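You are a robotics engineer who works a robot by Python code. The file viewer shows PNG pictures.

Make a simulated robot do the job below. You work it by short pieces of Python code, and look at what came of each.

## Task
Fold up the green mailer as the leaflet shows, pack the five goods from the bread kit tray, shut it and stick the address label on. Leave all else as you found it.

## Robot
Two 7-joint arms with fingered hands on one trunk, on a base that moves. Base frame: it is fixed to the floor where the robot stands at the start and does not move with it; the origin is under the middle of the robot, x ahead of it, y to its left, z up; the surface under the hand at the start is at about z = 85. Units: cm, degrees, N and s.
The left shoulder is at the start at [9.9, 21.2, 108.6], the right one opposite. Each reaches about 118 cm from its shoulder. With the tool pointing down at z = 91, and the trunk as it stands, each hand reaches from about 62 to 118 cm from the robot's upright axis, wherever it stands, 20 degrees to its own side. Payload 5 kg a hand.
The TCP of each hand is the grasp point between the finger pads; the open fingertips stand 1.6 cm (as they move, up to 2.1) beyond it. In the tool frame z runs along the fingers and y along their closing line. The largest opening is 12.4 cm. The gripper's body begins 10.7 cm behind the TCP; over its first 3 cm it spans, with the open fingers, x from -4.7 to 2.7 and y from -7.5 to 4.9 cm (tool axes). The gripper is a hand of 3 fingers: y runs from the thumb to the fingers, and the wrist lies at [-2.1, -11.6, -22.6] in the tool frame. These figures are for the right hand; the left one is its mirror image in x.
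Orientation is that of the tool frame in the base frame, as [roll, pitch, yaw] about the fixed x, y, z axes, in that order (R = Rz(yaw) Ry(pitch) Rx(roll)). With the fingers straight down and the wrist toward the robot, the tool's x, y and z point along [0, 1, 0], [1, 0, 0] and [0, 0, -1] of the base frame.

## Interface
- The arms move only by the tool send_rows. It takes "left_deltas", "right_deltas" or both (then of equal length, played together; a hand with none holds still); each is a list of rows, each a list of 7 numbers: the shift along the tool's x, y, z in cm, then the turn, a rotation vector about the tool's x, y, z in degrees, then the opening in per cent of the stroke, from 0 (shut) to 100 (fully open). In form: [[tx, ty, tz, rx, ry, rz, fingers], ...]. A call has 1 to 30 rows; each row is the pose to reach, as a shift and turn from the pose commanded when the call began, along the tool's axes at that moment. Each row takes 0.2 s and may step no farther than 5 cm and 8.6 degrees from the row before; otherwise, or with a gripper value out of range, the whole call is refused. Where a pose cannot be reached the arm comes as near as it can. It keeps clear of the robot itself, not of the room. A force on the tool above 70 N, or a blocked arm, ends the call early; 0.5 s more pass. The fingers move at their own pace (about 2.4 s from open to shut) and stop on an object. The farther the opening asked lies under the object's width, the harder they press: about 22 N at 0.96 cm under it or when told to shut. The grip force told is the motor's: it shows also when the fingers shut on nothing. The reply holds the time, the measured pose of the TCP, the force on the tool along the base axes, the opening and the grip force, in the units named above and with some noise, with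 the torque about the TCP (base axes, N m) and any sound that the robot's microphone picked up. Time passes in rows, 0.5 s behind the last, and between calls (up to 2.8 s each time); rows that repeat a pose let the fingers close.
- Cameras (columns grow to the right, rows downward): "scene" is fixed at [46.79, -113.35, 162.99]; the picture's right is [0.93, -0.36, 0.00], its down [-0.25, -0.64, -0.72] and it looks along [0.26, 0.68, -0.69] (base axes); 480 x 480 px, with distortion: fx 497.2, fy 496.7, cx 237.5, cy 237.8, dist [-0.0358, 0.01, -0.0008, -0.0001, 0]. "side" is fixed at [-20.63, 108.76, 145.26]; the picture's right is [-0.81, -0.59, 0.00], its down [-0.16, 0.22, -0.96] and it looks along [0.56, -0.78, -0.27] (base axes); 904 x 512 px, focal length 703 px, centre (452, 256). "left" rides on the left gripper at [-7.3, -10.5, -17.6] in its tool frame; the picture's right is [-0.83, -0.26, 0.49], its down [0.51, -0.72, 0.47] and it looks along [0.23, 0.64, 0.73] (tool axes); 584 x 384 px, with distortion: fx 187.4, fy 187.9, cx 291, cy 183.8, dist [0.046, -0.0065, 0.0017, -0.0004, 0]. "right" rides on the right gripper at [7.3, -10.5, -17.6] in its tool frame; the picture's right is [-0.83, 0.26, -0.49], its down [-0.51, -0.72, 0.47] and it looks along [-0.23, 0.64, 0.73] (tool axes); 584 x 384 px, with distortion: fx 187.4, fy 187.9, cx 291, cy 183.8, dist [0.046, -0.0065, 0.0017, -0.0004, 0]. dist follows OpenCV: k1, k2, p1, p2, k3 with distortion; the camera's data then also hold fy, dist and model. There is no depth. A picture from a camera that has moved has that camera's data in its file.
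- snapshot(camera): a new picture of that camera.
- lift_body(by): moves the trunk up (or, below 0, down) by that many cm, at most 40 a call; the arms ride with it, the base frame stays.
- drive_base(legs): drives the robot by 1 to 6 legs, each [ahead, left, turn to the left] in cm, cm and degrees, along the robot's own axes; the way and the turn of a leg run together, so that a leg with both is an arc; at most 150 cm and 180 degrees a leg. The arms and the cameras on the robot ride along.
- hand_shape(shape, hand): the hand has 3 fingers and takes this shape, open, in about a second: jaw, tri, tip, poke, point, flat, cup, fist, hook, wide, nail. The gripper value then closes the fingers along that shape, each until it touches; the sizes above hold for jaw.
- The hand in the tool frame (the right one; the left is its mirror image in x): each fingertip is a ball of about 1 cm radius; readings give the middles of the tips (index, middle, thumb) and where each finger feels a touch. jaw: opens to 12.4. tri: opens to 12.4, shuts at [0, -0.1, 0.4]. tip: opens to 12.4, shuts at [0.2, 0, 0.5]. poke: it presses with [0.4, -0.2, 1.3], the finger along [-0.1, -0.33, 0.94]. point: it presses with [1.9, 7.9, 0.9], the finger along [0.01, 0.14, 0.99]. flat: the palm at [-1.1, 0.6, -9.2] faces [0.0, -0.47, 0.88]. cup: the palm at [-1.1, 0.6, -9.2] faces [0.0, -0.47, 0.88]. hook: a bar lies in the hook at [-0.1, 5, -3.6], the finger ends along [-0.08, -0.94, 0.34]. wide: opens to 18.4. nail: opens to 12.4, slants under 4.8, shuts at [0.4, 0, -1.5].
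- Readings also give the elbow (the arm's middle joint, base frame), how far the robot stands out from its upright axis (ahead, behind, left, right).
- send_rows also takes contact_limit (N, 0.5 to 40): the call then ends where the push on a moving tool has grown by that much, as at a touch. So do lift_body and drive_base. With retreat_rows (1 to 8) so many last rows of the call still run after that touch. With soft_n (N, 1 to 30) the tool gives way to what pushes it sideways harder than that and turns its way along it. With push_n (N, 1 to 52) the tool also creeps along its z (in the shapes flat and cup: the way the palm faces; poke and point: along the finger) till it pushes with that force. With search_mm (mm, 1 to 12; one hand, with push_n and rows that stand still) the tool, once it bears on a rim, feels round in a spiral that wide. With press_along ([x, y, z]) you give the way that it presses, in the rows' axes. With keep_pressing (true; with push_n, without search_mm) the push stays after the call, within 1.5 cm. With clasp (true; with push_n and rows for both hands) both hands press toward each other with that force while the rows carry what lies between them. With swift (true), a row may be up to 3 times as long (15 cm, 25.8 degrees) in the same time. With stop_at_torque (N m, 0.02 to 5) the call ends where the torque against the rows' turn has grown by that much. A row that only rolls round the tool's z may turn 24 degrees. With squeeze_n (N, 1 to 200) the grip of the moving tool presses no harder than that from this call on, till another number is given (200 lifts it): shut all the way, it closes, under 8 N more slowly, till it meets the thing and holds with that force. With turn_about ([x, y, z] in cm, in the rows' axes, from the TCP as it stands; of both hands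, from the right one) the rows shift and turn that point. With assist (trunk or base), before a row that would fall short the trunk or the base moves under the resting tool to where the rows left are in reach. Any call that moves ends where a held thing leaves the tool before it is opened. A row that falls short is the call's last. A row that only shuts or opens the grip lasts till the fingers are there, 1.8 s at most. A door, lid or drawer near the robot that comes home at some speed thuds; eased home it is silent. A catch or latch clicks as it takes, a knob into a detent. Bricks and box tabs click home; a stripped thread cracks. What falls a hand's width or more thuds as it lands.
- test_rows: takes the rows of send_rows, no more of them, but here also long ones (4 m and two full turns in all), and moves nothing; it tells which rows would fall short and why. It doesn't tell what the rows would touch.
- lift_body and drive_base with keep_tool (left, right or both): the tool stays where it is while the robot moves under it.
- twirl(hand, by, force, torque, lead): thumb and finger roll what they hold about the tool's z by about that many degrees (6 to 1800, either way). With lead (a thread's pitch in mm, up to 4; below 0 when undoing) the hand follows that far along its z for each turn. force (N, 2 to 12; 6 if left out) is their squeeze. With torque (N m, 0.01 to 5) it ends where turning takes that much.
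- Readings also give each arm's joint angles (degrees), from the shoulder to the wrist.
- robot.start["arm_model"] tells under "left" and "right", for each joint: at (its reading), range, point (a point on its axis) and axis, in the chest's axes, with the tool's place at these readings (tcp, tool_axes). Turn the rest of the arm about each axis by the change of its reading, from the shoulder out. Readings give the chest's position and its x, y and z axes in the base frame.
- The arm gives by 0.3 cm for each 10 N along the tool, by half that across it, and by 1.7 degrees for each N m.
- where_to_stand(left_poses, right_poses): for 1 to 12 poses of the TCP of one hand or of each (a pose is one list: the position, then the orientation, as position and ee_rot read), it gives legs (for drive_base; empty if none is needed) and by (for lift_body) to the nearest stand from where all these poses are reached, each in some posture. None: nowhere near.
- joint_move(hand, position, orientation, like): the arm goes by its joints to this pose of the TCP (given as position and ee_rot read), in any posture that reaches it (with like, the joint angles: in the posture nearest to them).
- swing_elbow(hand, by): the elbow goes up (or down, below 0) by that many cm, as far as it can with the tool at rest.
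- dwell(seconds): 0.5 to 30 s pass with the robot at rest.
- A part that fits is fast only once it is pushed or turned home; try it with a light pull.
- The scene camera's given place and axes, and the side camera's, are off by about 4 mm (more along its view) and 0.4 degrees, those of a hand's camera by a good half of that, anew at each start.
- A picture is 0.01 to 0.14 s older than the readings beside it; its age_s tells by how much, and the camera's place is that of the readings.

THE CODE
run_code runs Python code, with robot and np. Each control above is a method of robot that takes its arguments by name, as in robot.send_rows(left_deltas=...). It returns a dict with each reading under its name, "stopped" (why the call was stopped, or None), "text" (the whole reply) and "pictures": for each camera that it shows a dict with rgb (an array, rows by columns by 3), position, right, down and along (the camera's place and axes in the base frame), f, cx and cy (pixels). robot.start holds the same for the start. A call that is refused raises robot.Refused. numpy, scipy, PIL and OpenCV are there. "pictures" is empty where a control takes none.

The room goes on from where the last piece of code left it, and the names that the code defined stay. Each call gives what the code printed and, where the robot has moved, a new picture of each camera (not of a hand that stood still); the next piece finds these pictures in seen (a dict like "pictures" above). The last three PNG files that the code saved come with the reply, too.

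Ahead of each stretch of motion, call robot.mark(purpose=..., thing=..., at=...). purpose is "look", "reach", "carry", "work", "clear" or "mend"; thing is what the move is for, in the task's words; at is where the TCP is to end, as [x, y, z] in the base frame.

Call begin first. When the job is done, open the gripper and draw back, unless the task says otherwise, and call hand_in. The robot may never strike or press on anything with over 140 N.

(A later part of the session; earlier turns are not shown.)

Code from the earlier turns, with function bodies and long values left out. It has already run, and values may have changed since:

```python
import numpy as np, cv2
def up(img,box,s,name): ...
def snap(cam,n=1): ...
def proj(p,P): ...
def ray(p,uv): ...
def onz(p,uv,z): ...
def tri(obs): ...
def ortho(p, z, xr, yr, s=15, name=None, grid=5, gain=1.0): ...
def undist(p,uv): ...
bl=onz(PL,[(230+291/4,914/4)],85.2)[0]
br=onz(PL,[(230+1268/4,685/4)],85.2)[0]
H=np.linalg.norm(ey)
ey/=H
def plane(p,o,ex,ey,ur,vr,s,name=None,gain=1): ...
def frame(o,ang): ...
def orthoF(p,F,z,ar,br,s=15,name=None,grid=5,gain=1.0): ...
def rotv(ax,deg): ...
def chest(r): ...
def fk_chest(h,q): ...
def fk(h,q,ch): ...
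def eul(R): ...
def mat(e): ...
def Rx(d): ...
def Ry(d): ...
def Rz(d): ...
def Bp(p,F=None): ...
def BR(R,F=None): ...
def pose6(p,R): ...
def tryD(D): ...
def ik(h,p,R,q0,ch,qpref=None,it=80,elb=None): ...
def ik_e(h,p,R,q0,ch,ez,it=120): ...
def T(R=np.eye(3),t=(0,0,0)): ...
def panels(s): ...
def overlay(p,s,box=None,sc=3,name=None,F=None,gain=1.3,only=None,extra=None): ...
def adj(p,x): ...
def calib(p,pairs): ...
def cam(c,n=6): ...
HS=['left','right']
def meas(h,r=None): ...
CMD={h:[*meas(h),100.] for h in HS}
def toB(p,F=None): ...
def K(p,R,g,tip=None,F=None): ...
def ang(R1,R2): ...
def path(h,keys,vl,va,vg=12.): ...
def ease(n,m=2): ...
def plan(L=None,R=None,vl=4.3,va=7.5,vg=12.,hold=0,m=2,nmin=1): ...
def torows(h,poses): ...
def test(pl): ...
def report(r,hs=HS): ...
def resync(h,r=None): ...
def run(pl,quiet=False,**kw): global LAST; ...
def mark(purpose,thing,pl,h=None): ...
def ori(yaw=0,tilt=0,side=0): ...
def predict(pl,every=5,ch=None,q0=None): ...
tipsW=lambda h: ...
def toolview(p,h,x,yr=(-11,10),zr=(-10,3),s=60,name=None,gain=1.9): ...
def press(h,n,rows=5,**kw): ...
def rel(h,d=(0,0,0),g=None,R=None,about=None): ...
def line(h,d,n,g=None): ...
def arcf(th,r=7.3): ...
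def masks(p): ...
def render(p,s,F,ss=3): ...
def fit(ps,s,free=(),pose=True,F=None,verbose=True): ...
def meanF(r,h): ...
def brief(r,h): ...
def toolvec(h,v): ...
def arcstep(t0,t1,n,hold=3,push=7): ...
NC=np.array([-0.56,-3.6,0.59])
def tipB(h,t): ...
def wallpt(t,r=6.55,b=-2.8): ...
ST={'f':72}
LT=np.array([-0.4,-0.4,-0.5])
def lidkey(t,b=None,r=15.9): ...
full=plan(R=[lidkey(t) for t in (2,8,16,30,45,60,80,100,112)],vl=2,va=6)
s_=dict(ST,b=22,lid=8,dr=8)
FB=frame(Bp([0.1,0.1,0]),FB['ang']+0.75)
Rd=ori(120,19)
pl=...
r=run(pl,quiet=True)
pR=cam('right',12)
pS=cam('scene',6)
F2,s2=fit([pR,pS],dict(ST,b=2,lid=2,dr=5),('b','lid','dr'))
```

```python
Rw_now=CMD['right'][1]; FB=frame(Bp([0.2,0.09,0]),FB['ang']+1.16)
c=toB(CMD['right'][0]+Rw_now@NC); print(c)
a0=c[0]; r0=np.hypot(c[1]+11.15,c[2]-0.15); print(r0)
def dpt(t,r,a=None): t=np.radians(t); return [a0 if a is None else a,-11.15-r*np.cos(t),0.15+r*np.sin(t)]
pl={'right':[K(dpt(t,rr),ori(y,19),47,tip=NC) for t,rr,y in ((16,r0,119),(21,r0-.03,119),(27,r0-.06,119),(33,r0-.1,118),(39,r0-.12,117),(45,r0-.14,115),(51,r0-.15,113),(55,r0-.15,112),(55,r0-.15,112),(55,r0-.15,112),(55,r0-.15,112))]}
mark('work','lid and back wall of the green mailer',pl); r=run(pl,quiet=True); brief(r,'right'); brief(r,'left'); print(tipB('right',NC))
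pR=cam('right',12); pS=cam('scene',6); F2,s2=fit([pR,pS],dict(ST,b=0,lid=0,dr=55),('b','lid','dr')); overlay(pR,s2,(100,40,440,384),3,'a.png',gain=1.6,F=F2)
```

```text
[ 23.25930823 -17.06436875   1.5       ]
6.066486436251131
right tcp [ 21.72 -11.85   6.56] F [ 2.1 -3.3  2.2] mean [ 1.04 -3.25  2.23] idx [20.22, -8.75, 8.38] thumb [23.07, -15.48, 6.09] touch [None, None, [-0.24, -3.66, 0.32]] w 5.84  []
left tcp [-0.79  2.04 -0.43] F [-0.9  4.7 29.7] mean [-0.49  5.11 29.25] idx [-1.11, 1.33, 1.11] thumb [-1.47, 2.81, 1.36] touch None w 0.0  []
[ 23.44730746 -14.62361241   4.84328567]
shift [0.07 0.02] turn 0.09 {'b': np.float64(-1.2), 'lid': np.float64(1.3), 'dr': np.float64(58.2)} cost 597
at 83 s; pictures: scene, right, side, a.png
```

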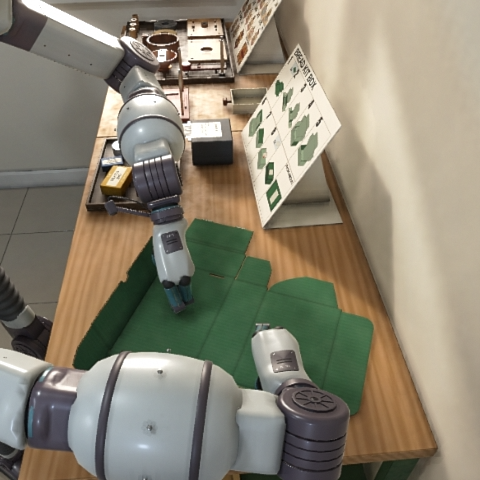

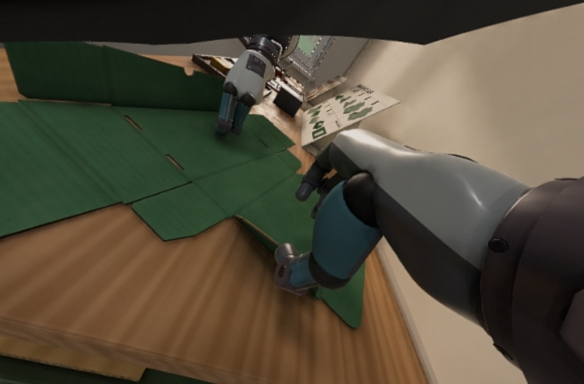

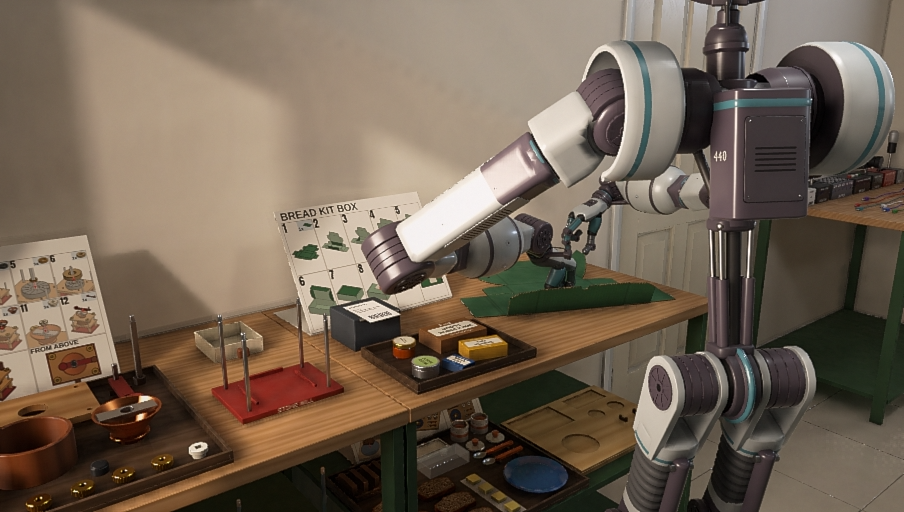

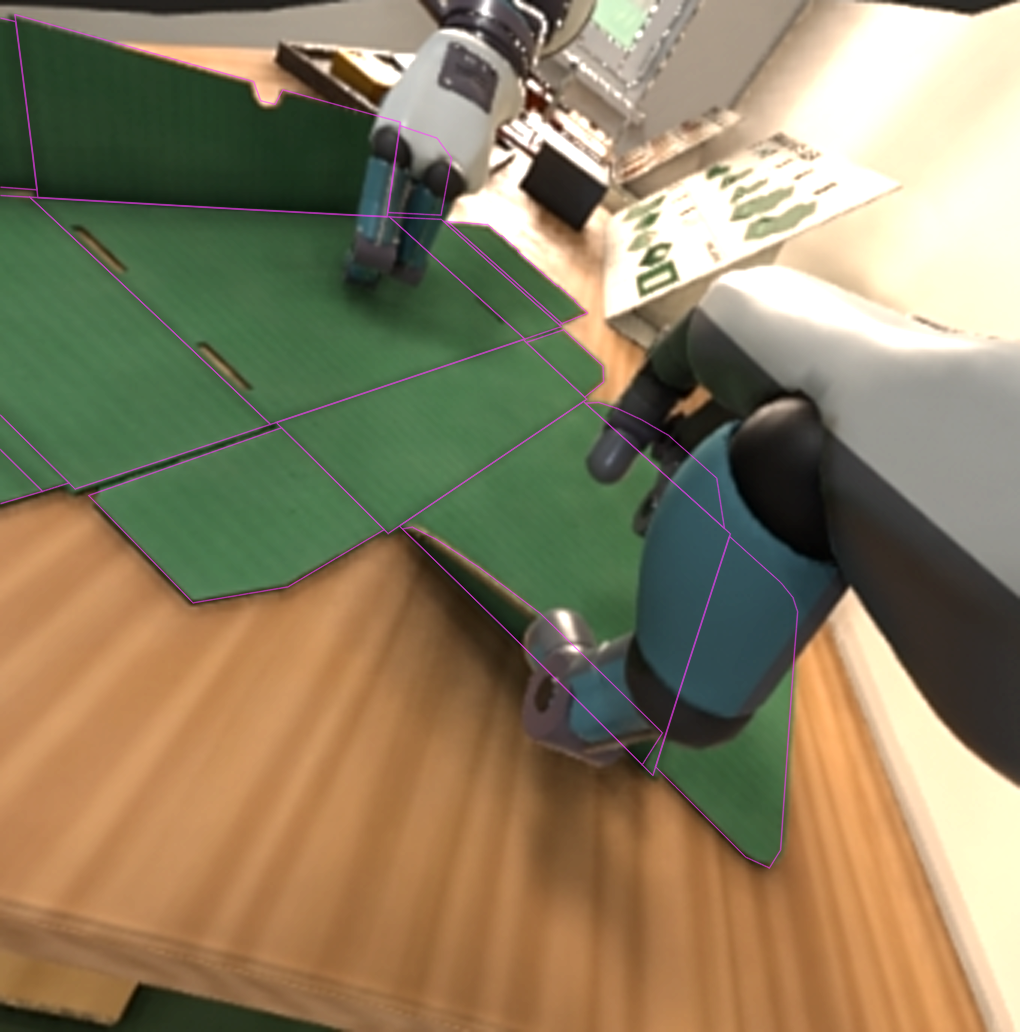

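```python
TB47=np.array([0.07,-4.0,-0.77]); TB33=np.array([0.3,-3.17,-1.61])
pl=plan(R=[K(dpt(42,6.1),ori(106,21),47,tip=NC),K([23.8,-18.9,3.6],ori(97,24),47,tip=TB47),K([24,-18.6,2.2],ori(92,26),47,tip=TB47)],vl=1.4,m=1)
mark('reach','lid flap of the green mailer',pl); r=run(pl,quiet=True); brief(r,'right')
pR=cam('right',12); pS=cam('scene',6); F2,s2=fit([pR,pS],dict(ST,b=0,lid=0,dr=35),('dr',)); overlay(pR,s2,(150,120,440,384),3.5,'a.png',gain=1.6,F=F2)
```

```text
right tcp [ 24.03 -14.48   3.01] F [-0.7 -0.2 -0.3] mean None idx [23.7, -11.31, 5.25] thumb [24.1, -18.39, 1.92] touch None w 5.86  []
shift [ 0.09 -0.11] turn -0.01 {'dr': np.float64(27.2)} cost 495
at 85 s; pictures: scene, right, side, a.png
```

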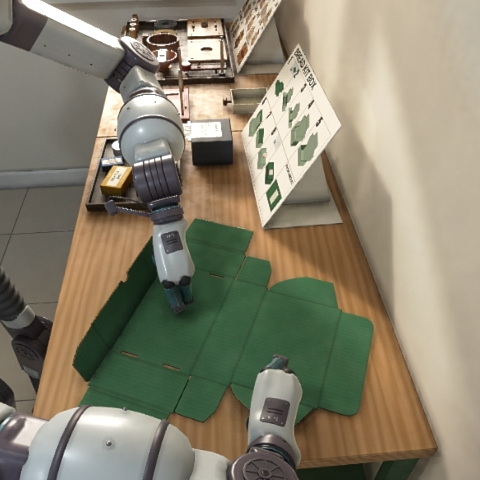

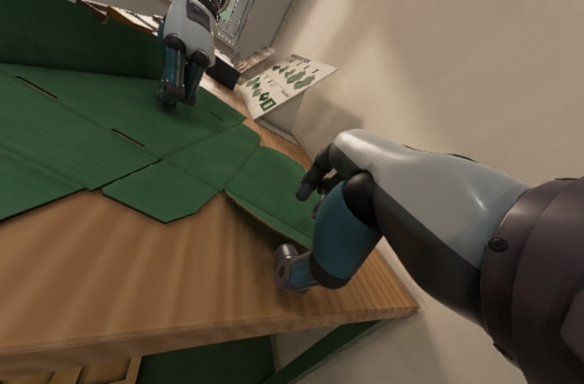

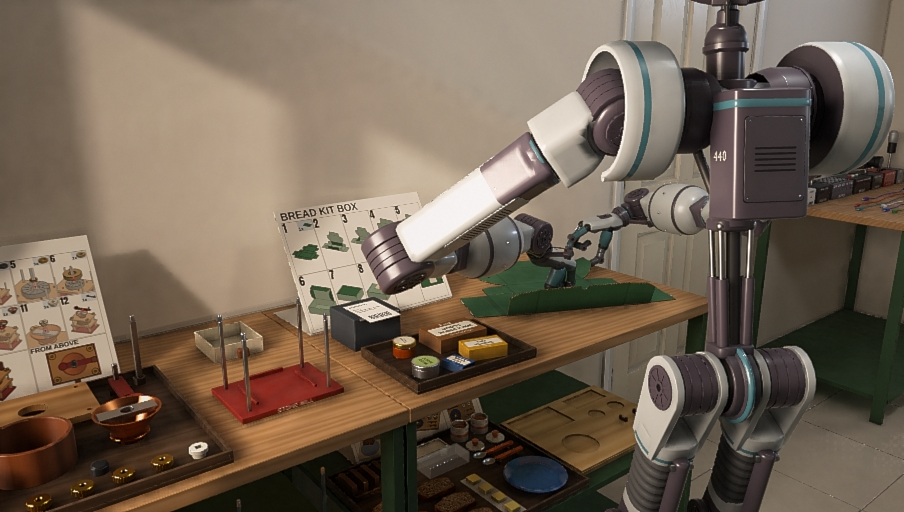

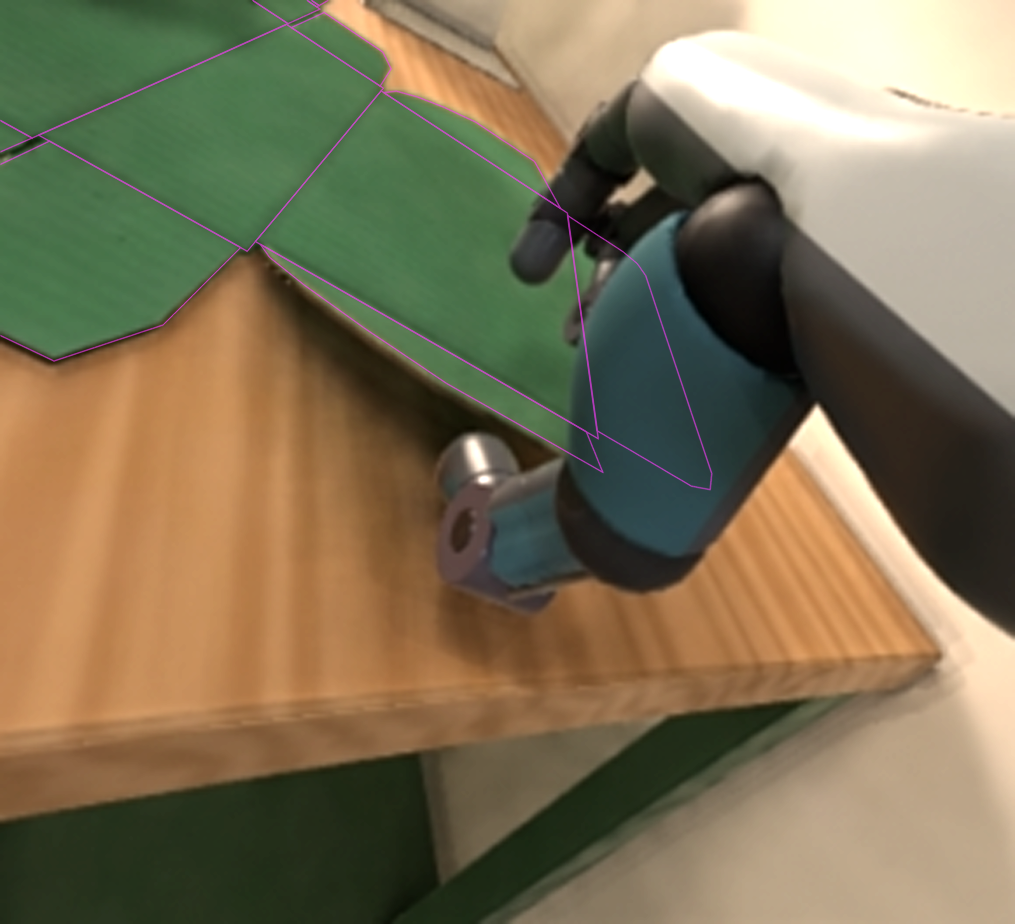

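```python
resync('right')
PP=np.array([0.35,-0.15,-1.6]); PPL=PP*[-1,1,1]
def dp(t,r,a=24.3): t=np.radians(t); return np.array([a,-11.15-r*np.cos(t),0.15+r*np.sin(t)])
k1=K([24.2,-17.4,1.6],ori(91,27),47,tip=TB47); k2=K([24.2,-16.2,1.6],ori(90,28),47,tip=TB47)
pl={'right':[k1,k2,K([24.2,-15.9,1.9],ori(90,29),36,tip=TB33),K([24.2,-15.7,2.3],ori(90,31),26,tip=[0.3,-2.7,-1.6])]+[K(dp(50,4.9),ori(90,32),g,tip=PP) for g in (14,4,0,0)]}
mark('reach','lid flap of the green mailer',pl); r=run(pl,quiet=True,squeeze_n=12); brief(r,'right'); print(r['right_gripper_force'],r['right_fingertips'])
pR=cam('right',12); pS=cam('scene',6); F2,s2=fit([pR,pS],dict(ST,b=0,lid=0,dr=50),('dr',)); overlay(pR,s2,(150,120,440,384),3.5,'a.png',gain=1.8,F=F2)
```

```text
right tcp [ 24.47 -13.38   2.82] F [-1.9 -0.7  3. ] mean [ 1.02 -0.86  2.23] idx [23.63, -14.15, 4.33] thumb [24.3, -15.84, 3.26] touch [[0.19, -0.59, -0.73], None, [0.19, -1.1, -1.89]] w 0.0  []
12.7 [[0.85, 0.15, -1.69], [-1.36, -0.27, -7.14], [0.18, -1.85, -1.68]]
shift [ 0.11 -0.2 ] turn 0.17 {'dr': np.float64(45.7)} cost 536
at 89 s; pictures: scene, right, side, a.png
```

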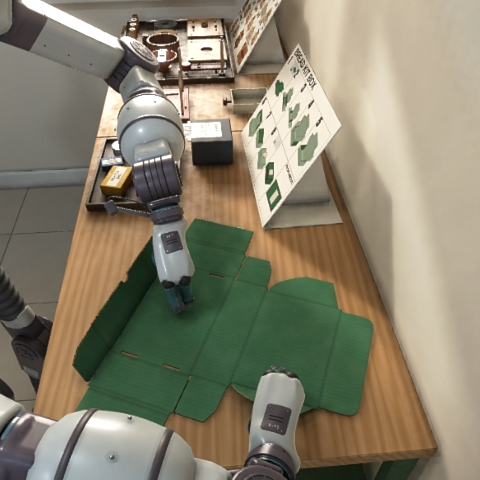

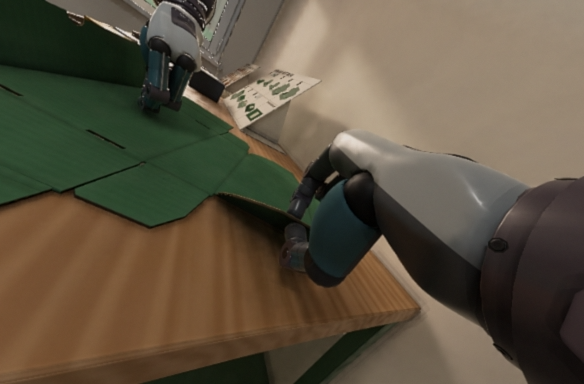

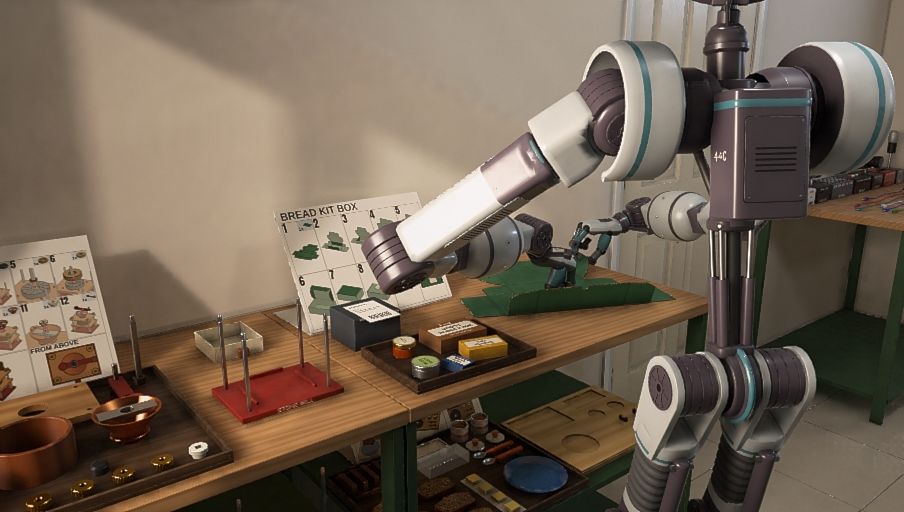

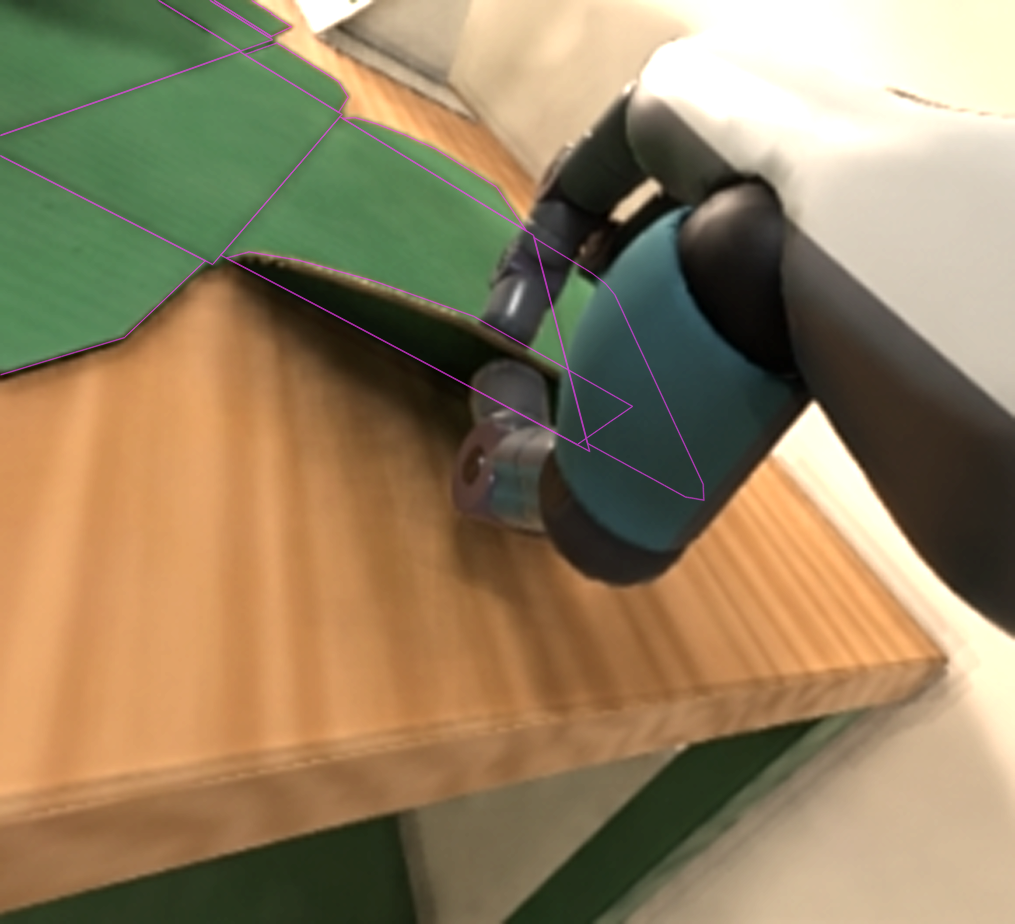

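```python
PQ=np.array([0.2,-0.85,-1.5]); resync('right')
P0b=toB(CMD['right'][0]+CMD['right'][1]@PQ); R0b=FB['R'].T@CMD['right'][1]; print(P0b)
HB=np.array([7.9,0,0.15])
def lidkey(t,g=0):
    v=P0b-HB; rr=np.hypot(v[0],v[2]); k=1-np.interp(t,[0,15],[0,0.3])/rr; v=v*[k,1,k]
    return K(HB+Ry(-t)@v,Ry(-np.interp(t,[0,30,115],[0,27,88]))@R0b,g,tip=PQ)
full=plan(R=[lidkey(t) for t in (4,15,30,45,60,80,100,112)],vl=2,va=6); predict(full,6); test(full)
pl=plan(R=[lidkey(t) for t in (4,10,15,22,30,40)],vl=1.5,va=5,hold=3)
mark('work','back wall of the green mailer',pl); r=run(pl,quiet=True); brief(r,'right'); brief(r,'left')
pR=cam('right',8); pS=cam('scene',6); F2,s2=fit([pR,pS],dict(ST,b=35,lid=8,dr=45),('b','lid','dr')); overlay(pS,s2,(40,170,400,480),3,'a.png',gain=1.4,F=F2)
```

```text
[ 24.30574653 -14.86413201   3.55574646]
right 5 tcp [ 20.4 -13.3  10.9] q [  48.   26.  -36.   77.  106.  -65. -101.] elb [-26. -48.  20.] wr [ 16. -35.  23.] 
right 11 tcp [ 10.6 -13.3  16.2] q [  31.   34.  -28.  105.  103.  -52. -118.] elb [-38. -53.  16.] wr [  1. -35.  25.] 
right 17 tcp [  0.1 -13.3  14.3] q [   9.   33.  -18.  116.  107.  -47. -155.] elb [-53. -52.  11.] wr [-12. -35.  18.] 
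right 18 tcp [ -0.4 -13.3  14. ] q [   8.   33.  -18.  116.  108.  -47. -158.] elb [-54. -51.  11.] wr [-13. -35.  17.] 
n 19 test: every row is in reach
right fingertips at the last pose, as now bent (base frame): [[47.1, -60.6, 98.3], [41.7, -60.5, 100.7], [46.8, -62.7, 98.8]]
right tcp [ 19.03 -13.27  12.49] F [ 0.9  2.7 -1.6] mean [ 1.42  2.03 -1.21] idx [17.61, -13.85, 13.21] thumb [18.5, -15.68, 12.66] touch [[0.19, -0.48, -0.8], None, [0.46, -0.99, -1.65]] w 0.0  []
left tcp [-0.8   2.   -0.43] F [-1.1  3.4 28.8] mean [-0.85  3.17 29.05] idx [-1.13, 1.28, 1.11] thumb [-1.48, 2.76, 1.36] touch None w 0.0  []
shift [-0.    0.02] turn -0.57 {'b': np.float64(33.1), 'lid': np.float64(8.1), 'dr': np.float64(44.0)} cost 699
at 92 s; pictures: scene, right, side, a.png
```

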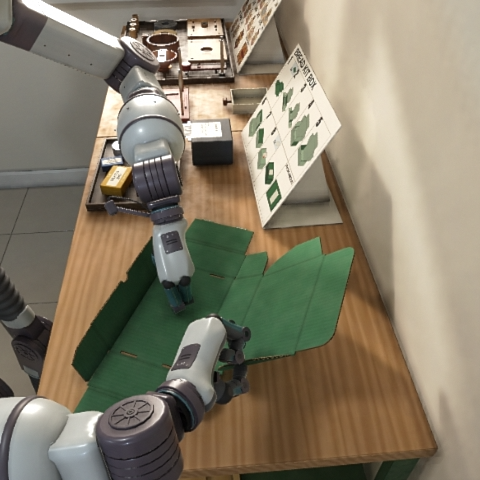

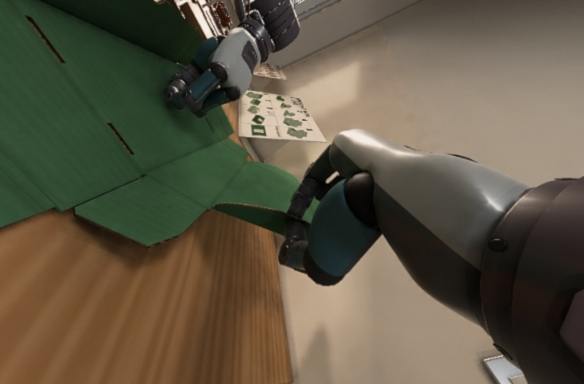

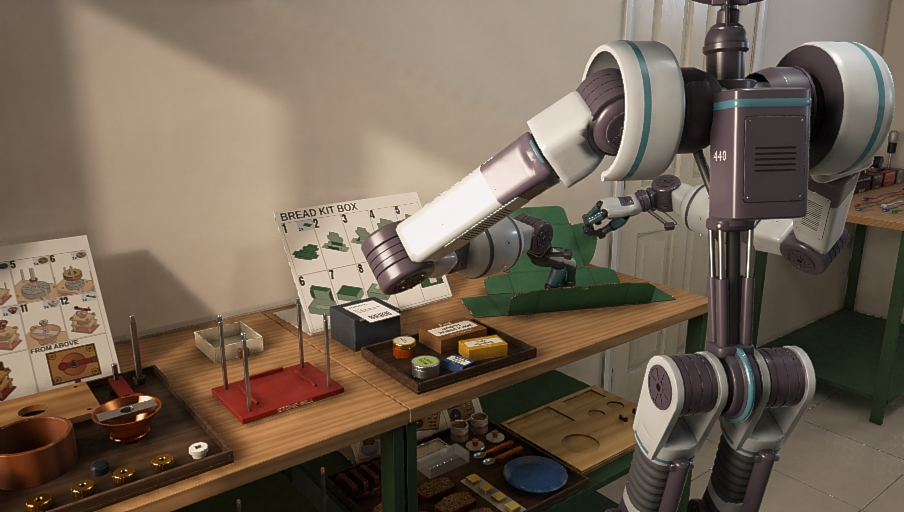

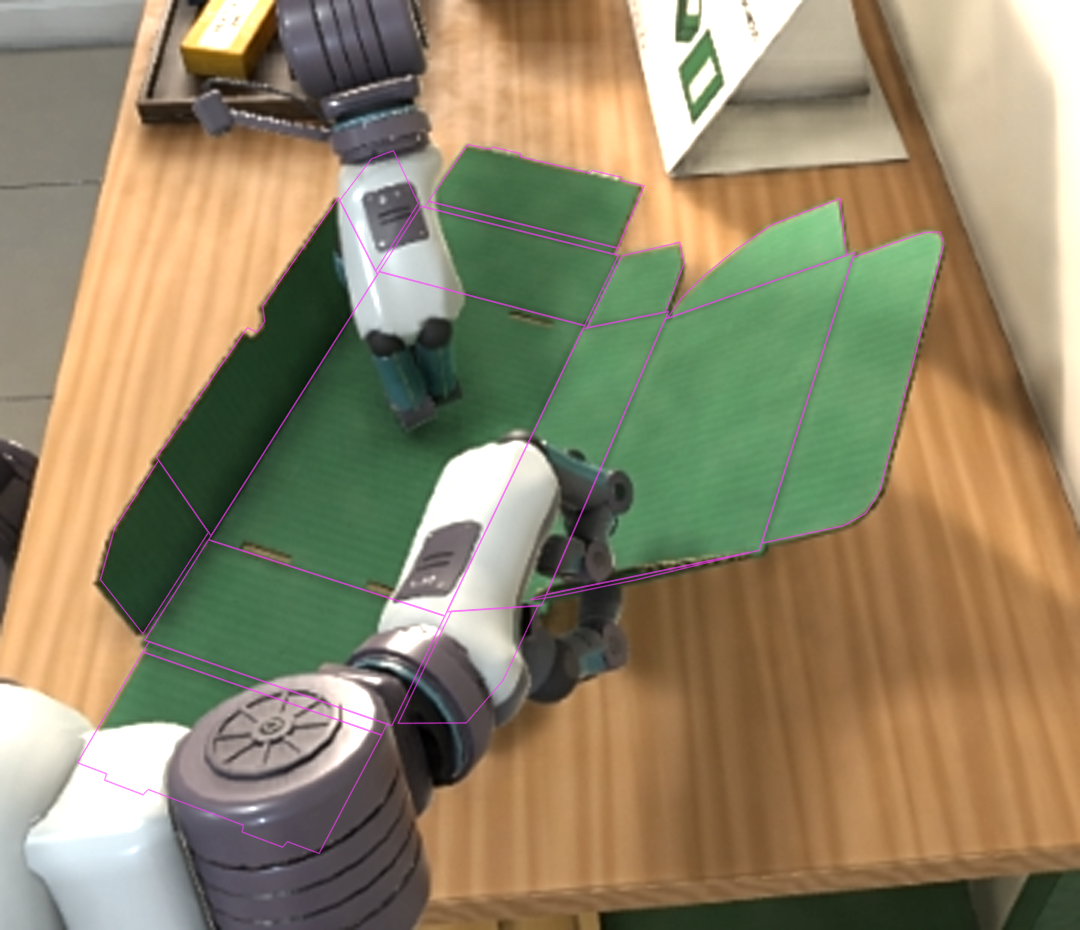

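```python
pl=plan(R=[lidkey(t) for t in (50,62,75,88,100,112)],vl=2.2,va=6,hold=3)
mark('work','back wall of the green mailer',pl); r=run(pl,quiet=True); brief(r,'right'); brief(r,'left')
pR=cam('right',8); pS=cam('scene',6); pD=cam('side'); F2,s2=fit([pD,pS],dict(ST,b=106,lid=7,dr=45),('b','lid')); overlay(pS,s2,(40,170,400,480),3,'a.png',gain=1.4,F=F2)
```

```text
right tcp [ -0.5  -13.29  14.11] F [-1.1  1.6  4.5] mean [-1.33  2.16  4.83] idx [-1.94, -13.87, 13.43] thumb [-0.89, -15.66, 13.95] touch [[0.21, -0.48, -0.72], None, [0.52, -0.95, -1.71]] w 0.0  []
left tcp [-0.85  1.99 -0.54] F [ 0.6  2.6 29.4] mean [-2.000e-02  2.810e+00  2.835e+01] idx [-1.18, 1.28, 1.0] thumb [-1.53, 2.75, 1.25] touch None w 0.0  []
shift [ 0.05 -0.19] turn -0.29 {'b': np.float64(105.7), 'lid': np.float64(7.9)} cost 472
at 95 s; pictures: scene, right, side, a.png
```

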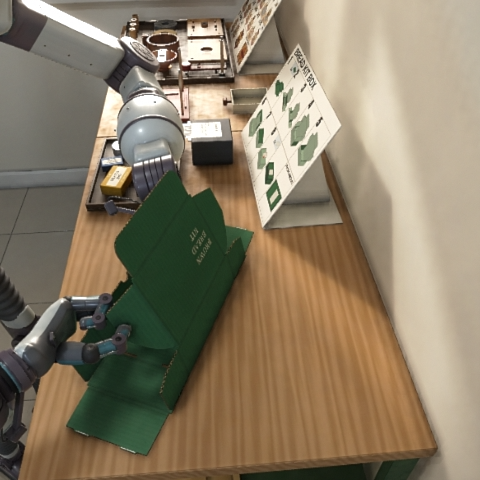

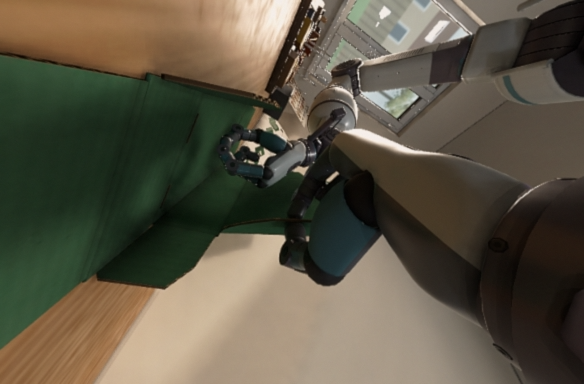

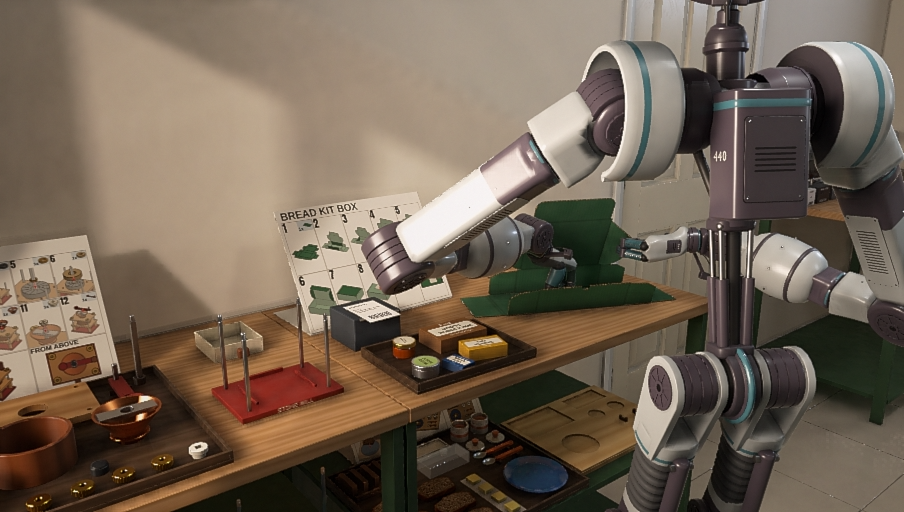

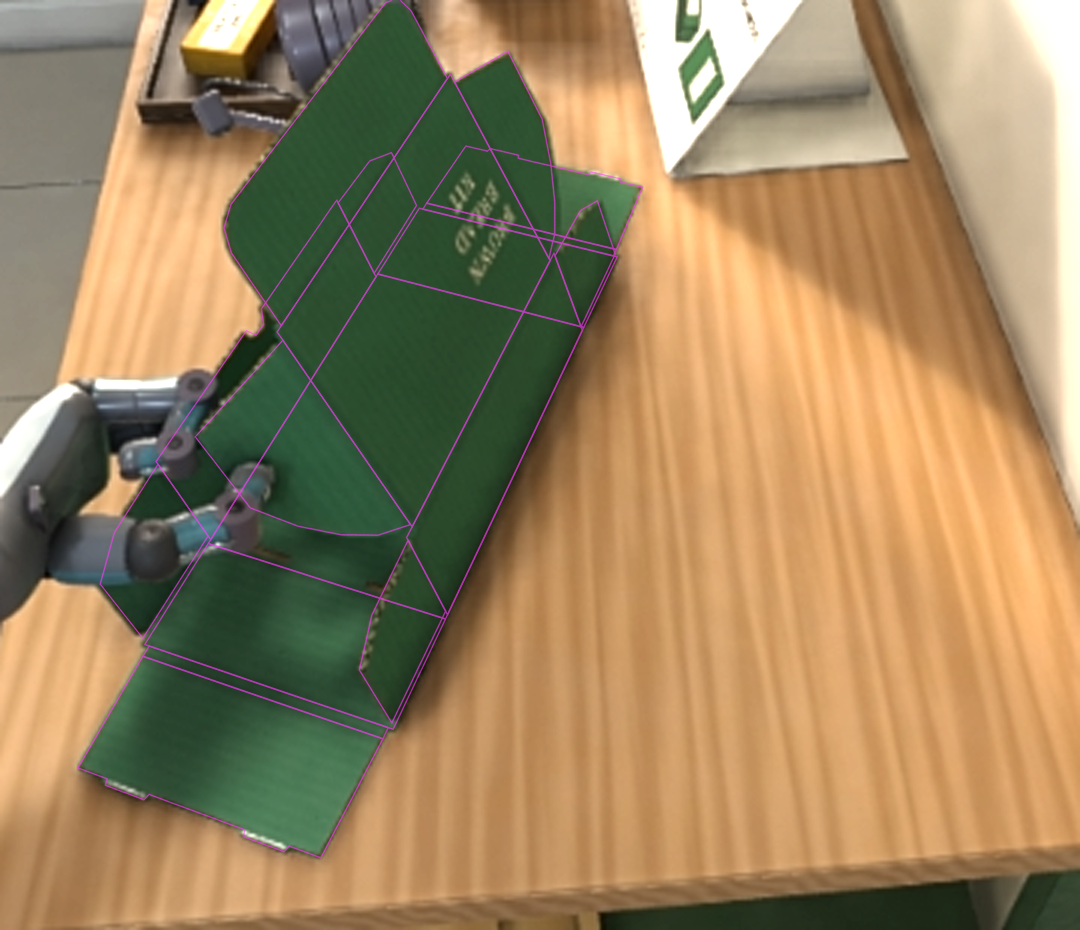

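```python
pl=plan(R=[lidkey(t) for t in (100,86,73)],vl=2.6,va=7)
k=lidkey(72); zt=k[1][:,2]; yt=k[1][:,1]
pl['right']+=[(k[0],k[1],15.),(k[0]-0.5*yt,k[1],30.),(k[0]-0.8*yt-0.7*zt,k[1],42.),(k[0]-1.0*yt-2.2*zt,k[1],47.),(k[0]-1.0*yt-4*zt,k[1],47.)]
mark('clear','back wall of the green mailer',pl); r=run(pl,quiet=True); brief(r,'right'); brief(r,'left')
pR=cam('right',8); pS=cam('scene',6); pD=cam('side'); F2,s2=fit([pD,pS],dict(ST,b=70,lid=0,dr=27),('b','lid')); overlay(pS,s2,(40,170,400,480),3,'a.png',gain=1.4,F=F2)
```

```text
right tcp [  8.21 -16.36  17.8 ] F [-0.5  0.4 -0.4] mean None idx [5.75, -14.57, 18.98] thumb [9.04, -20.22, 17.01] touch None w 4.51  []
left tcp [-0.84  1.98 -0.55] F [-2.5  3.2 30.4] mean None idx [-1.13, 1.27, 1.17] thumb [-1.52, 2.74, 1.24] touch None w 0.0  []
shift [ 0.18 -0.19] turn -0.6 {'b': np.float64(31.6), 'lid': np.float64(43.2)} cost 800
at 98 s; pictures: scene, right, side, a.png
```

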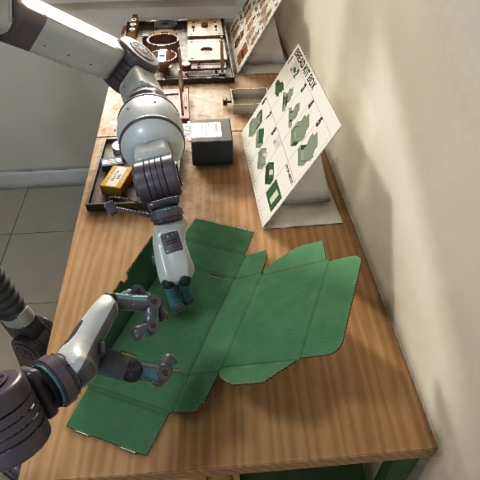

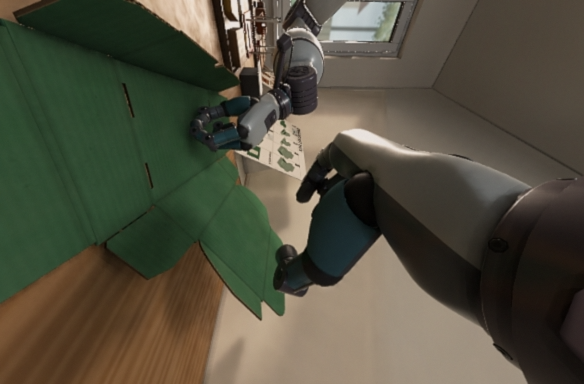

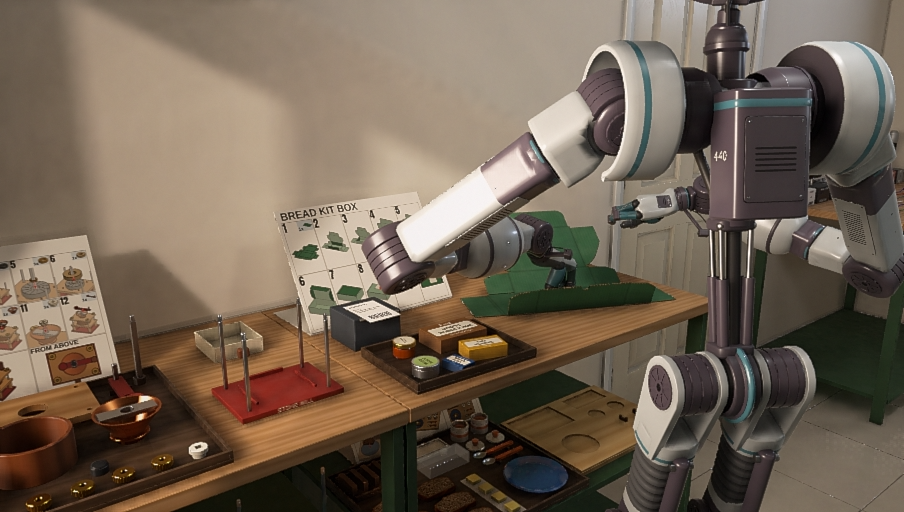

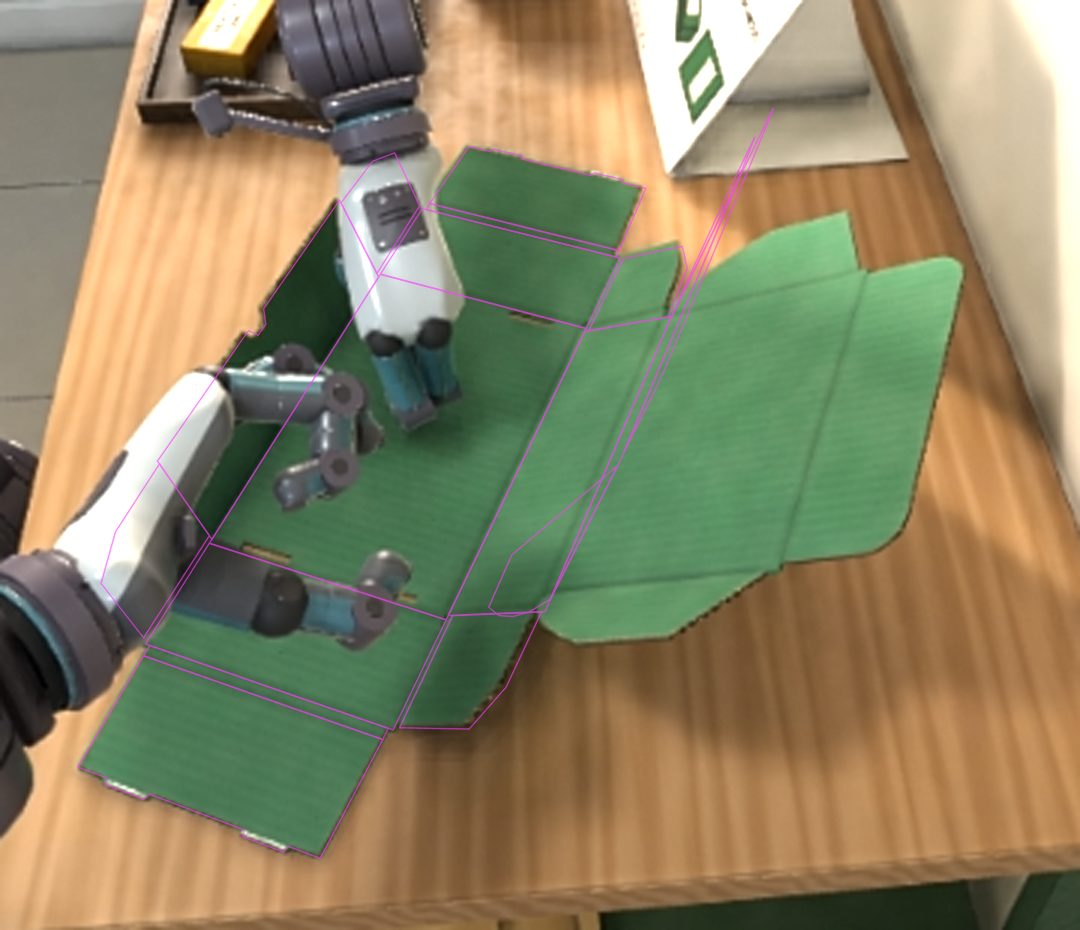

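```python
F2,s2=fit([pD,pS,pR],dict(ST,b=38,lid=0,dr=27),('b','lid','dr','f')); FB=F2; ST=dict(f=72,b=float(s2['b']),lid=0,dr=27)
def spheres(h,shape,g):
    g=g/100
    if shape=='jaw':
        yt=1+6.15*g
        fi=[[.9,yt,.45],[.9,yt+.3,-2],[.9,3.3+.52*yt,-4.9],[.9,3.7,-9.3]]; fm=[[-1.6,*p[1:]] for p in fi]
        th=[[0,-yt,.3],[0,-yt-.2,-2.5],[0,-3.3-.45*yt,-6.6],[-.3,-3,-12.5]]
    else:
        G=[0,.33,.47,1]; I=lambda *a:[np.interp(g,G,c) for c in zip(*a)]
        fi=[I([.65,.6,-1.55],[.5,3.14,-1.47],[.25,3.84,-.62],[.1,6.7,.35]),I([.7,3,-1.7],[.6,4.7,-2],[.5,5.3,-2],[.4,7,-2]),I([.8,5.2,-4.1],[.8,6.2,-4.4],[.8,6.3,-4.5],[.7,6.9,-4.9]),[.9,3.7,-9.3]]
        fm=[I([-1.3,-.3,-7],[-1.3,-.4,-5.6],[-1.3,-.4,-5.6],[-1.3,-.4,-5.6]),[-1.4,.8,-4.2],[-1.5,4.3,-4.3],[-1.6,3.7,-9.3]]
        th=[I([.2,-1.1,-1.65],[.3,-3.17,-1.6],[.07,-4,-.77],[0,-7.15,.2]),I([.2,-3.7,-2.4],[.3,-5.6,-2.5],[.2,-5.6,-2.9],[0,-7.3,-2.5]),I([0,-5,-6.8],[0,-5.2,-6.6],[0,-5.2,-6.8],[0,-6.5,-6.6]),[-.3,-3,-12.5]]
    out=[]
    def chain(n,P,rs):
        P=np.array(P,float); out.append((n+'tip',P[0],rs[0]))
        for i in range(len(P)-1):
            for u in (.33,.67,1): out.append((n+str(i+1),P[i]*(1-u)+P[i+1]*u,rs[i]*(1-u)+rs[i+1]*u))
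    chain('idx',fi,[.95,1.05,1.2,1.3]); chain('mid',fm,[.95,1.05,1.2,1.3]); chain('th',th,[1,1.2,1.5,2.1])
    chain('palm',[[-.3,2.8,-10.5],[-1.5,-4.5,-14.5],[-2.1,-7.5,-17.2]],[2.5,2.9,3.7]); out.append(('wrist',np.array([-2.1,-11.6,-22.6]),5.5))
    chain('cam',[[7.3,-10.5,-17.8],[1,-8,-17.5]],[1.8,.6])
    sg=np.array([-1,1,1]) if h=='left' else np.ones(3)
    return [o[0] for o in out],np.array([o[1]*sg for o in out]),np.array([o[2] for o in out])
def pdist(X,P):
    n=np.cross(P[1]-P[0],P[-1]-P[0]); n/=np.linalg.norm(n); e1=(P[1]-P[0])/np.linalg.norm(P[1]-P[0]); e2=np.cross(n,e1)
    Q=np.c_[(P-P[0])@e1,(P-P[0])@e2].astype(np.float32); D=X-P[0]
    d2=np.array([max(0,-cv2.pointPolygonTest(Q,(float(x@e1),float(x@e2)),True)) for x in D]); return np.hypot(d2,D@n)
TN=np.array([np.cos(np.radians(-15.6)),np.sin(np.radians(-15.6)),0]); TT=np.array([-TN[1],TN[0],0])
LEAF=np.array([bl,br,br+ey*H,bl+ey*H])
SHAPE={'left':'nail','right':'nail'}
def clear(poses,s,lim=1.0,shape=None,skip=()):
    shape=shape or SHAPE; W={}; res=[]
    for h,(p,R,g) in poses.items():
        n,X,rr=spheres(h,shape[h],g); W[h]=(n,p+X@R.T,rr)
    pn=panels(s)
    for h,(n,Xw,rr) in W.items():
        Xb=(Xw-FB['o'])@FB['R']; D={k:pdist(Xb,P)-rr-0.15 for k,P in pn.items()}
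        D['table']=np.linalg.norm(np.c_[np.maximum(0,43.5-Xw@TN),np.maximum(0,-67-Xw@TT),np.maximum(0,Xw[:,2]-85)],axis=1)-rr
        D['leaflet']=pdist(Xw,LEAF)-rr-2
        for k,d in D.items():
            i=d.argmin()
            if d[i]<lim and k not in skip: res.append(f'{h[0]}.{n[i]}/{k}:{d[i]:.1f}')
    if len(W)==2:
        (n1,X1,r1),(n2,X2,r2)=W['left'],W['right']; D=np.linalg.norm(X1[:,None]-X2[None],axis=2)-r1[:,None]-r2[None]; i,j=np.unravel_index(D.argmin(),D.shape)
        if D[i,j]<lim+2: res.append(f'l.{n1[i]}/r.{n2[j]}:{D[i,j]:.1f}')
    return ' '.join(res)
def RYZ(y,z):
    z=np.array(z,float);z/=np.linalg.norm(z);y=np.array(y,float);y-=z*(y@z);y/=np.linalg.norm(y);return np.c_[np.cross(y,z),y,z]
TJ=np.array([0,-7.15,0.2])
def rod(t,b=-9.7,r=12.0,off=1.15):
    tt=np.radians(t); psi=np.radians(np.interp(t,[35,90,143],[25,62,74]))
    z=[np.interp(t,[35,90,143],[.14,.27,.3]),.92,np.interp(t,[35,90,143],[-.28,-.22,-.33])]
    return K([7.9+r*np.cos(tt)+off*np.sin(tt),b,0.15+r*np.sin(tt)-off*np.cos(tt)],RYZ([-np.sin(psi),0,np.cos(psi)],z),100,tip=TJ)
LH=K([0.5,23.5,0.3],ori(-25,6),0,tip=LT); shp={'left':'nail','right':'jaw'}
for t in (38,55,75,95,110,125,135,143): print(t,clear({'left':LH,'right':rod(t)},dict(ST,b=t),shape=shp,skip=('il',)))
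for b in (-19,-16,-13): print(b,clear({'right':rod(ST['b'],b,off=2.2)},ST,shape=shp))
for h in HS: resync(h)
CMD['right'][2]=100.
plA=plan(L=[K([-1,4,2.2],ori(-50,6),0,tip=LT),K([0,16,2.5],ori(-48,6),0,tip=LT),K([0.5,23.5,0.9],ori(-25,6),0,tip=LT)],R=[rod(ST['b']+6,-20,off=2.2),rod(ST['b'],-15,off=2.2),rod(ST['b'],-9.7,off=2.0)])
for i in range(0,len(plA['left']),2): print(i,clear({h:plA[h][i] for h in HS},ST,shape=shp,skip=('base','il','sl','tl')))
predict(plA,4); test(plA)
```

```text
shift [ 0.1  -0.07] turn -0.36 {'b': np.float64(36.4), 'lid': np.float64(-2.0), 'dr': np.float64(26.9), 'f': np.float64(72.2)} cost 928
38 l.thtip/table:0.4 r.th1/lid:-0.6 r.th2/dr:-0.9
55 l.thtip/table:0.4 r.th1/lid:-0.5 r.th3/dr:-1.0
75 l.thtip/table:0.4 r.th1/lid:-0.5 r.th3/dr:-1.4
95 l.thtip/table:0.4 r.th1/lid:-0.4 r.th3/dr:-1.3
110 l.idx2/bl:0.6 l.thtip/table:0.4 r.th1/lid:-0.3 r.th3/dr:-0.5
125 l.idx2/bl:0.2 l.thtip/table:0.4 r.th1/lid:-0.1 r.th1/dr:-0.1
135 l.idx2/bl:0.5 l.thtip/table:0.4 r.th1/lid:0.0 r.th1/dr:0.0
143 l.idx2/bl:0.7 l.thtip/table:0.4 r.thtip/lid:0.0 r.mid3/tuck:0.9 r.th1/dr:0.1
-19 
-16 
-13 
0 l.thtip/table:0.1
2 
4 
6 
8 
10 l.thtip/table:1.0 r.th1/lid:0.3 r.th3/dr:-0.8
left 3 tcp [ 0.2 10.   2. ] q [ 33.  62. -52. 120.  51. -41.   7.] elb [-35.  56.  30.] wr [-7. 22. 23.] 
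left 7 tcp [ 1.  21.4  1.3] q [ 26.  72. -47. 118.  47. -32.  19.] elb [-40.  60.  36.] wr [-9. 31. 23.] 
left 10 tcp [ 1.1 23.7  0.4] q [ 19.  72. -41. 119.  33. -36.  37.] elb [-42.  60.  36.] wr [-11.  31.  22.] 
right 3 tcp [ 10.5 -17.4  16. ] q [  35.   31.  -25.   87.  126.  -74. -128.] elb [-35. -52.  16.] wr [  8. -42.  20.] 
right 7 tcp [ 15.5 -16.1  12. ] q [  47.   19.  -29.   52.  138.  -95. -125.] elb [-24. -43.  18.] wr [ 19. -41.  10.] 
right 10 tcp [15.8 -7.6 11.8] q [  47.   15.  -31.   55.  136.  -89. -124.] elb [-24. -39.  17.] wr [ 19. -33.   9.] 
n 11 test: every row is in reach
left fingertips at the last pose, as now bent (base frame): [[73.1, -33.9, 86.8], [74.3, -31.9, 92.1], [73.1, -32.4, 86.8]]
right fingertips at the last pose, as now bent (base frame): [[63.3, -65.9, 99.8], [61.5, -71.5, 98.7], [64.8, -69.4, 93.4]]
at 98 s; pictures: scene, side
```

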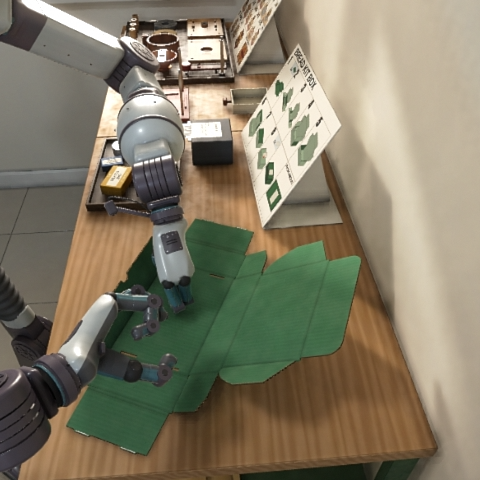

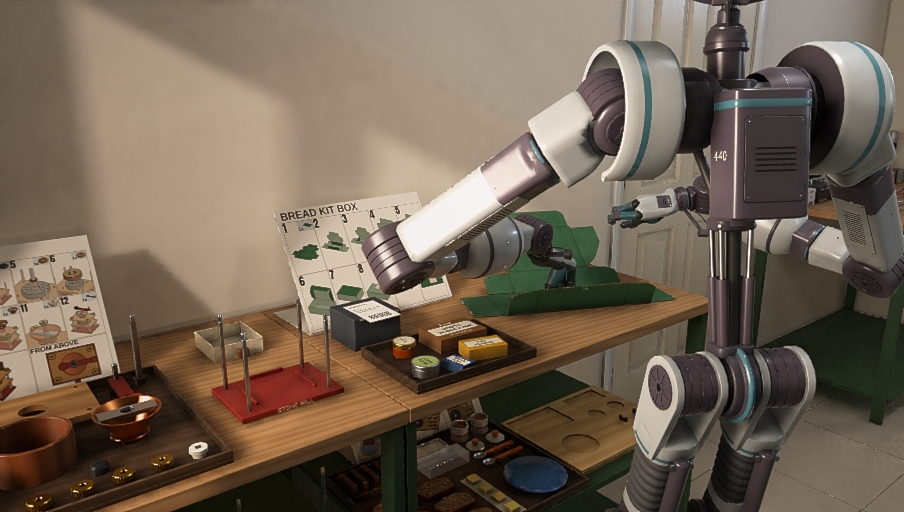

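```python
plA=plan(L=[K([-1,4,2.2],ori(-50,6),0,tip=LT),K([0,16,2.5],ori(-48,6),0,tip=LT),K([0.5,24.2,0.8],ori(-25,6),0,tip=LT)],R=[rod(ST['b']+6,-20,off=2.2),rod(ST['b'],-15,off=2.4),rod(ST['b'],-9.7,off=2.2)])
mark('reach','back wall of the green mailer',plA,'right')
LAST=robot.hand_shape(shape='jaw',hand='right'); SHAPE['right']='jaw'
r=run(plA,quiet=True)
robot.mark(purpose='work',thing='hold the green mailer down',at=[round(float(x),1) for x in Bp([1,24.3,-0.4])])
r=press('left',34,4,keep_pressing=True,quiet=True); brief(r,'left'); brief(r,'right')
pR=cam('right',6); pS=cam('scene',6); pD=cam('side'); F2,s2=fit([pD,pS],ST,('b',))
resync('right'); plB=plan(R=[rod(t) for t in (42,58,75,92,108,122,133,142)],vl=2.2,va=6,hold=3); predict(plB,4); test(plB)
```

```text
left tcp [ 1.05 24.53 -0.45] F [-3.4  3.9 34.8] mean [-3.03  3.51 22.77] idx [0.95, 23.88, 1.32] thumb [0.14, 25.02, 1.36] touch [None, None, [-0.41, -0.67, -1.01]] w 0.0  []
right tcp [15.54 -7.59 11.51] F [-0.2 -0.2 -0.3] mean [ 0.21 -0.22 -0.29] idx [12.04, -4.88, 16.94] thumb [18.47, -9.69, 5.28] touch None w 11.65  []
shift [-0.27  1.13] turn 2.54 {'b': np.float64(37.6)} cost 326
right 3 tcp [10.9 -7.5 14.8] q [  42.   19.  -30.   70.  133.  -87. -130.] elb [-28. -42.  15.] wr [ 15. -33.  14.] 
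right 7 tcp [ 3.1 -7.4 15.2] q [  34.   24.  -29.   88.  126.  -85. -143.] elb [-34. -46.  13.] wr [  8. -32.  17.] 
right 11 tcp [-4.5 -7.3 12.5] q [  27.   30.  -30.  101.  119.  -82. -146.] elb [-40. -50.  13.] wr [  0. -32.  18.] 
right 15 tcp [-7.5 -7.3  9.7] q [  24.   32.  -31.  104.  115.  -81. -149.] elb [-42. -51.  13.] wr [ -3. -31.  17.] 
right 17 tcp [-7.5 -7.3  9.7] q [  24.   32.  -31.  104.  115.  -81. -149.] elb [-42. -51.  13.] wr [ -3. -31.  17.] 
n 18 test: every row is in reach
right fingertips at the last pose, as now bent (base frame): [[44.0, -45.8, 95.2], [45.0, -45.7, 97.4], [50.9, -58.2, 93.6]]
at 106 s; pictures: scene, right, left, side
```

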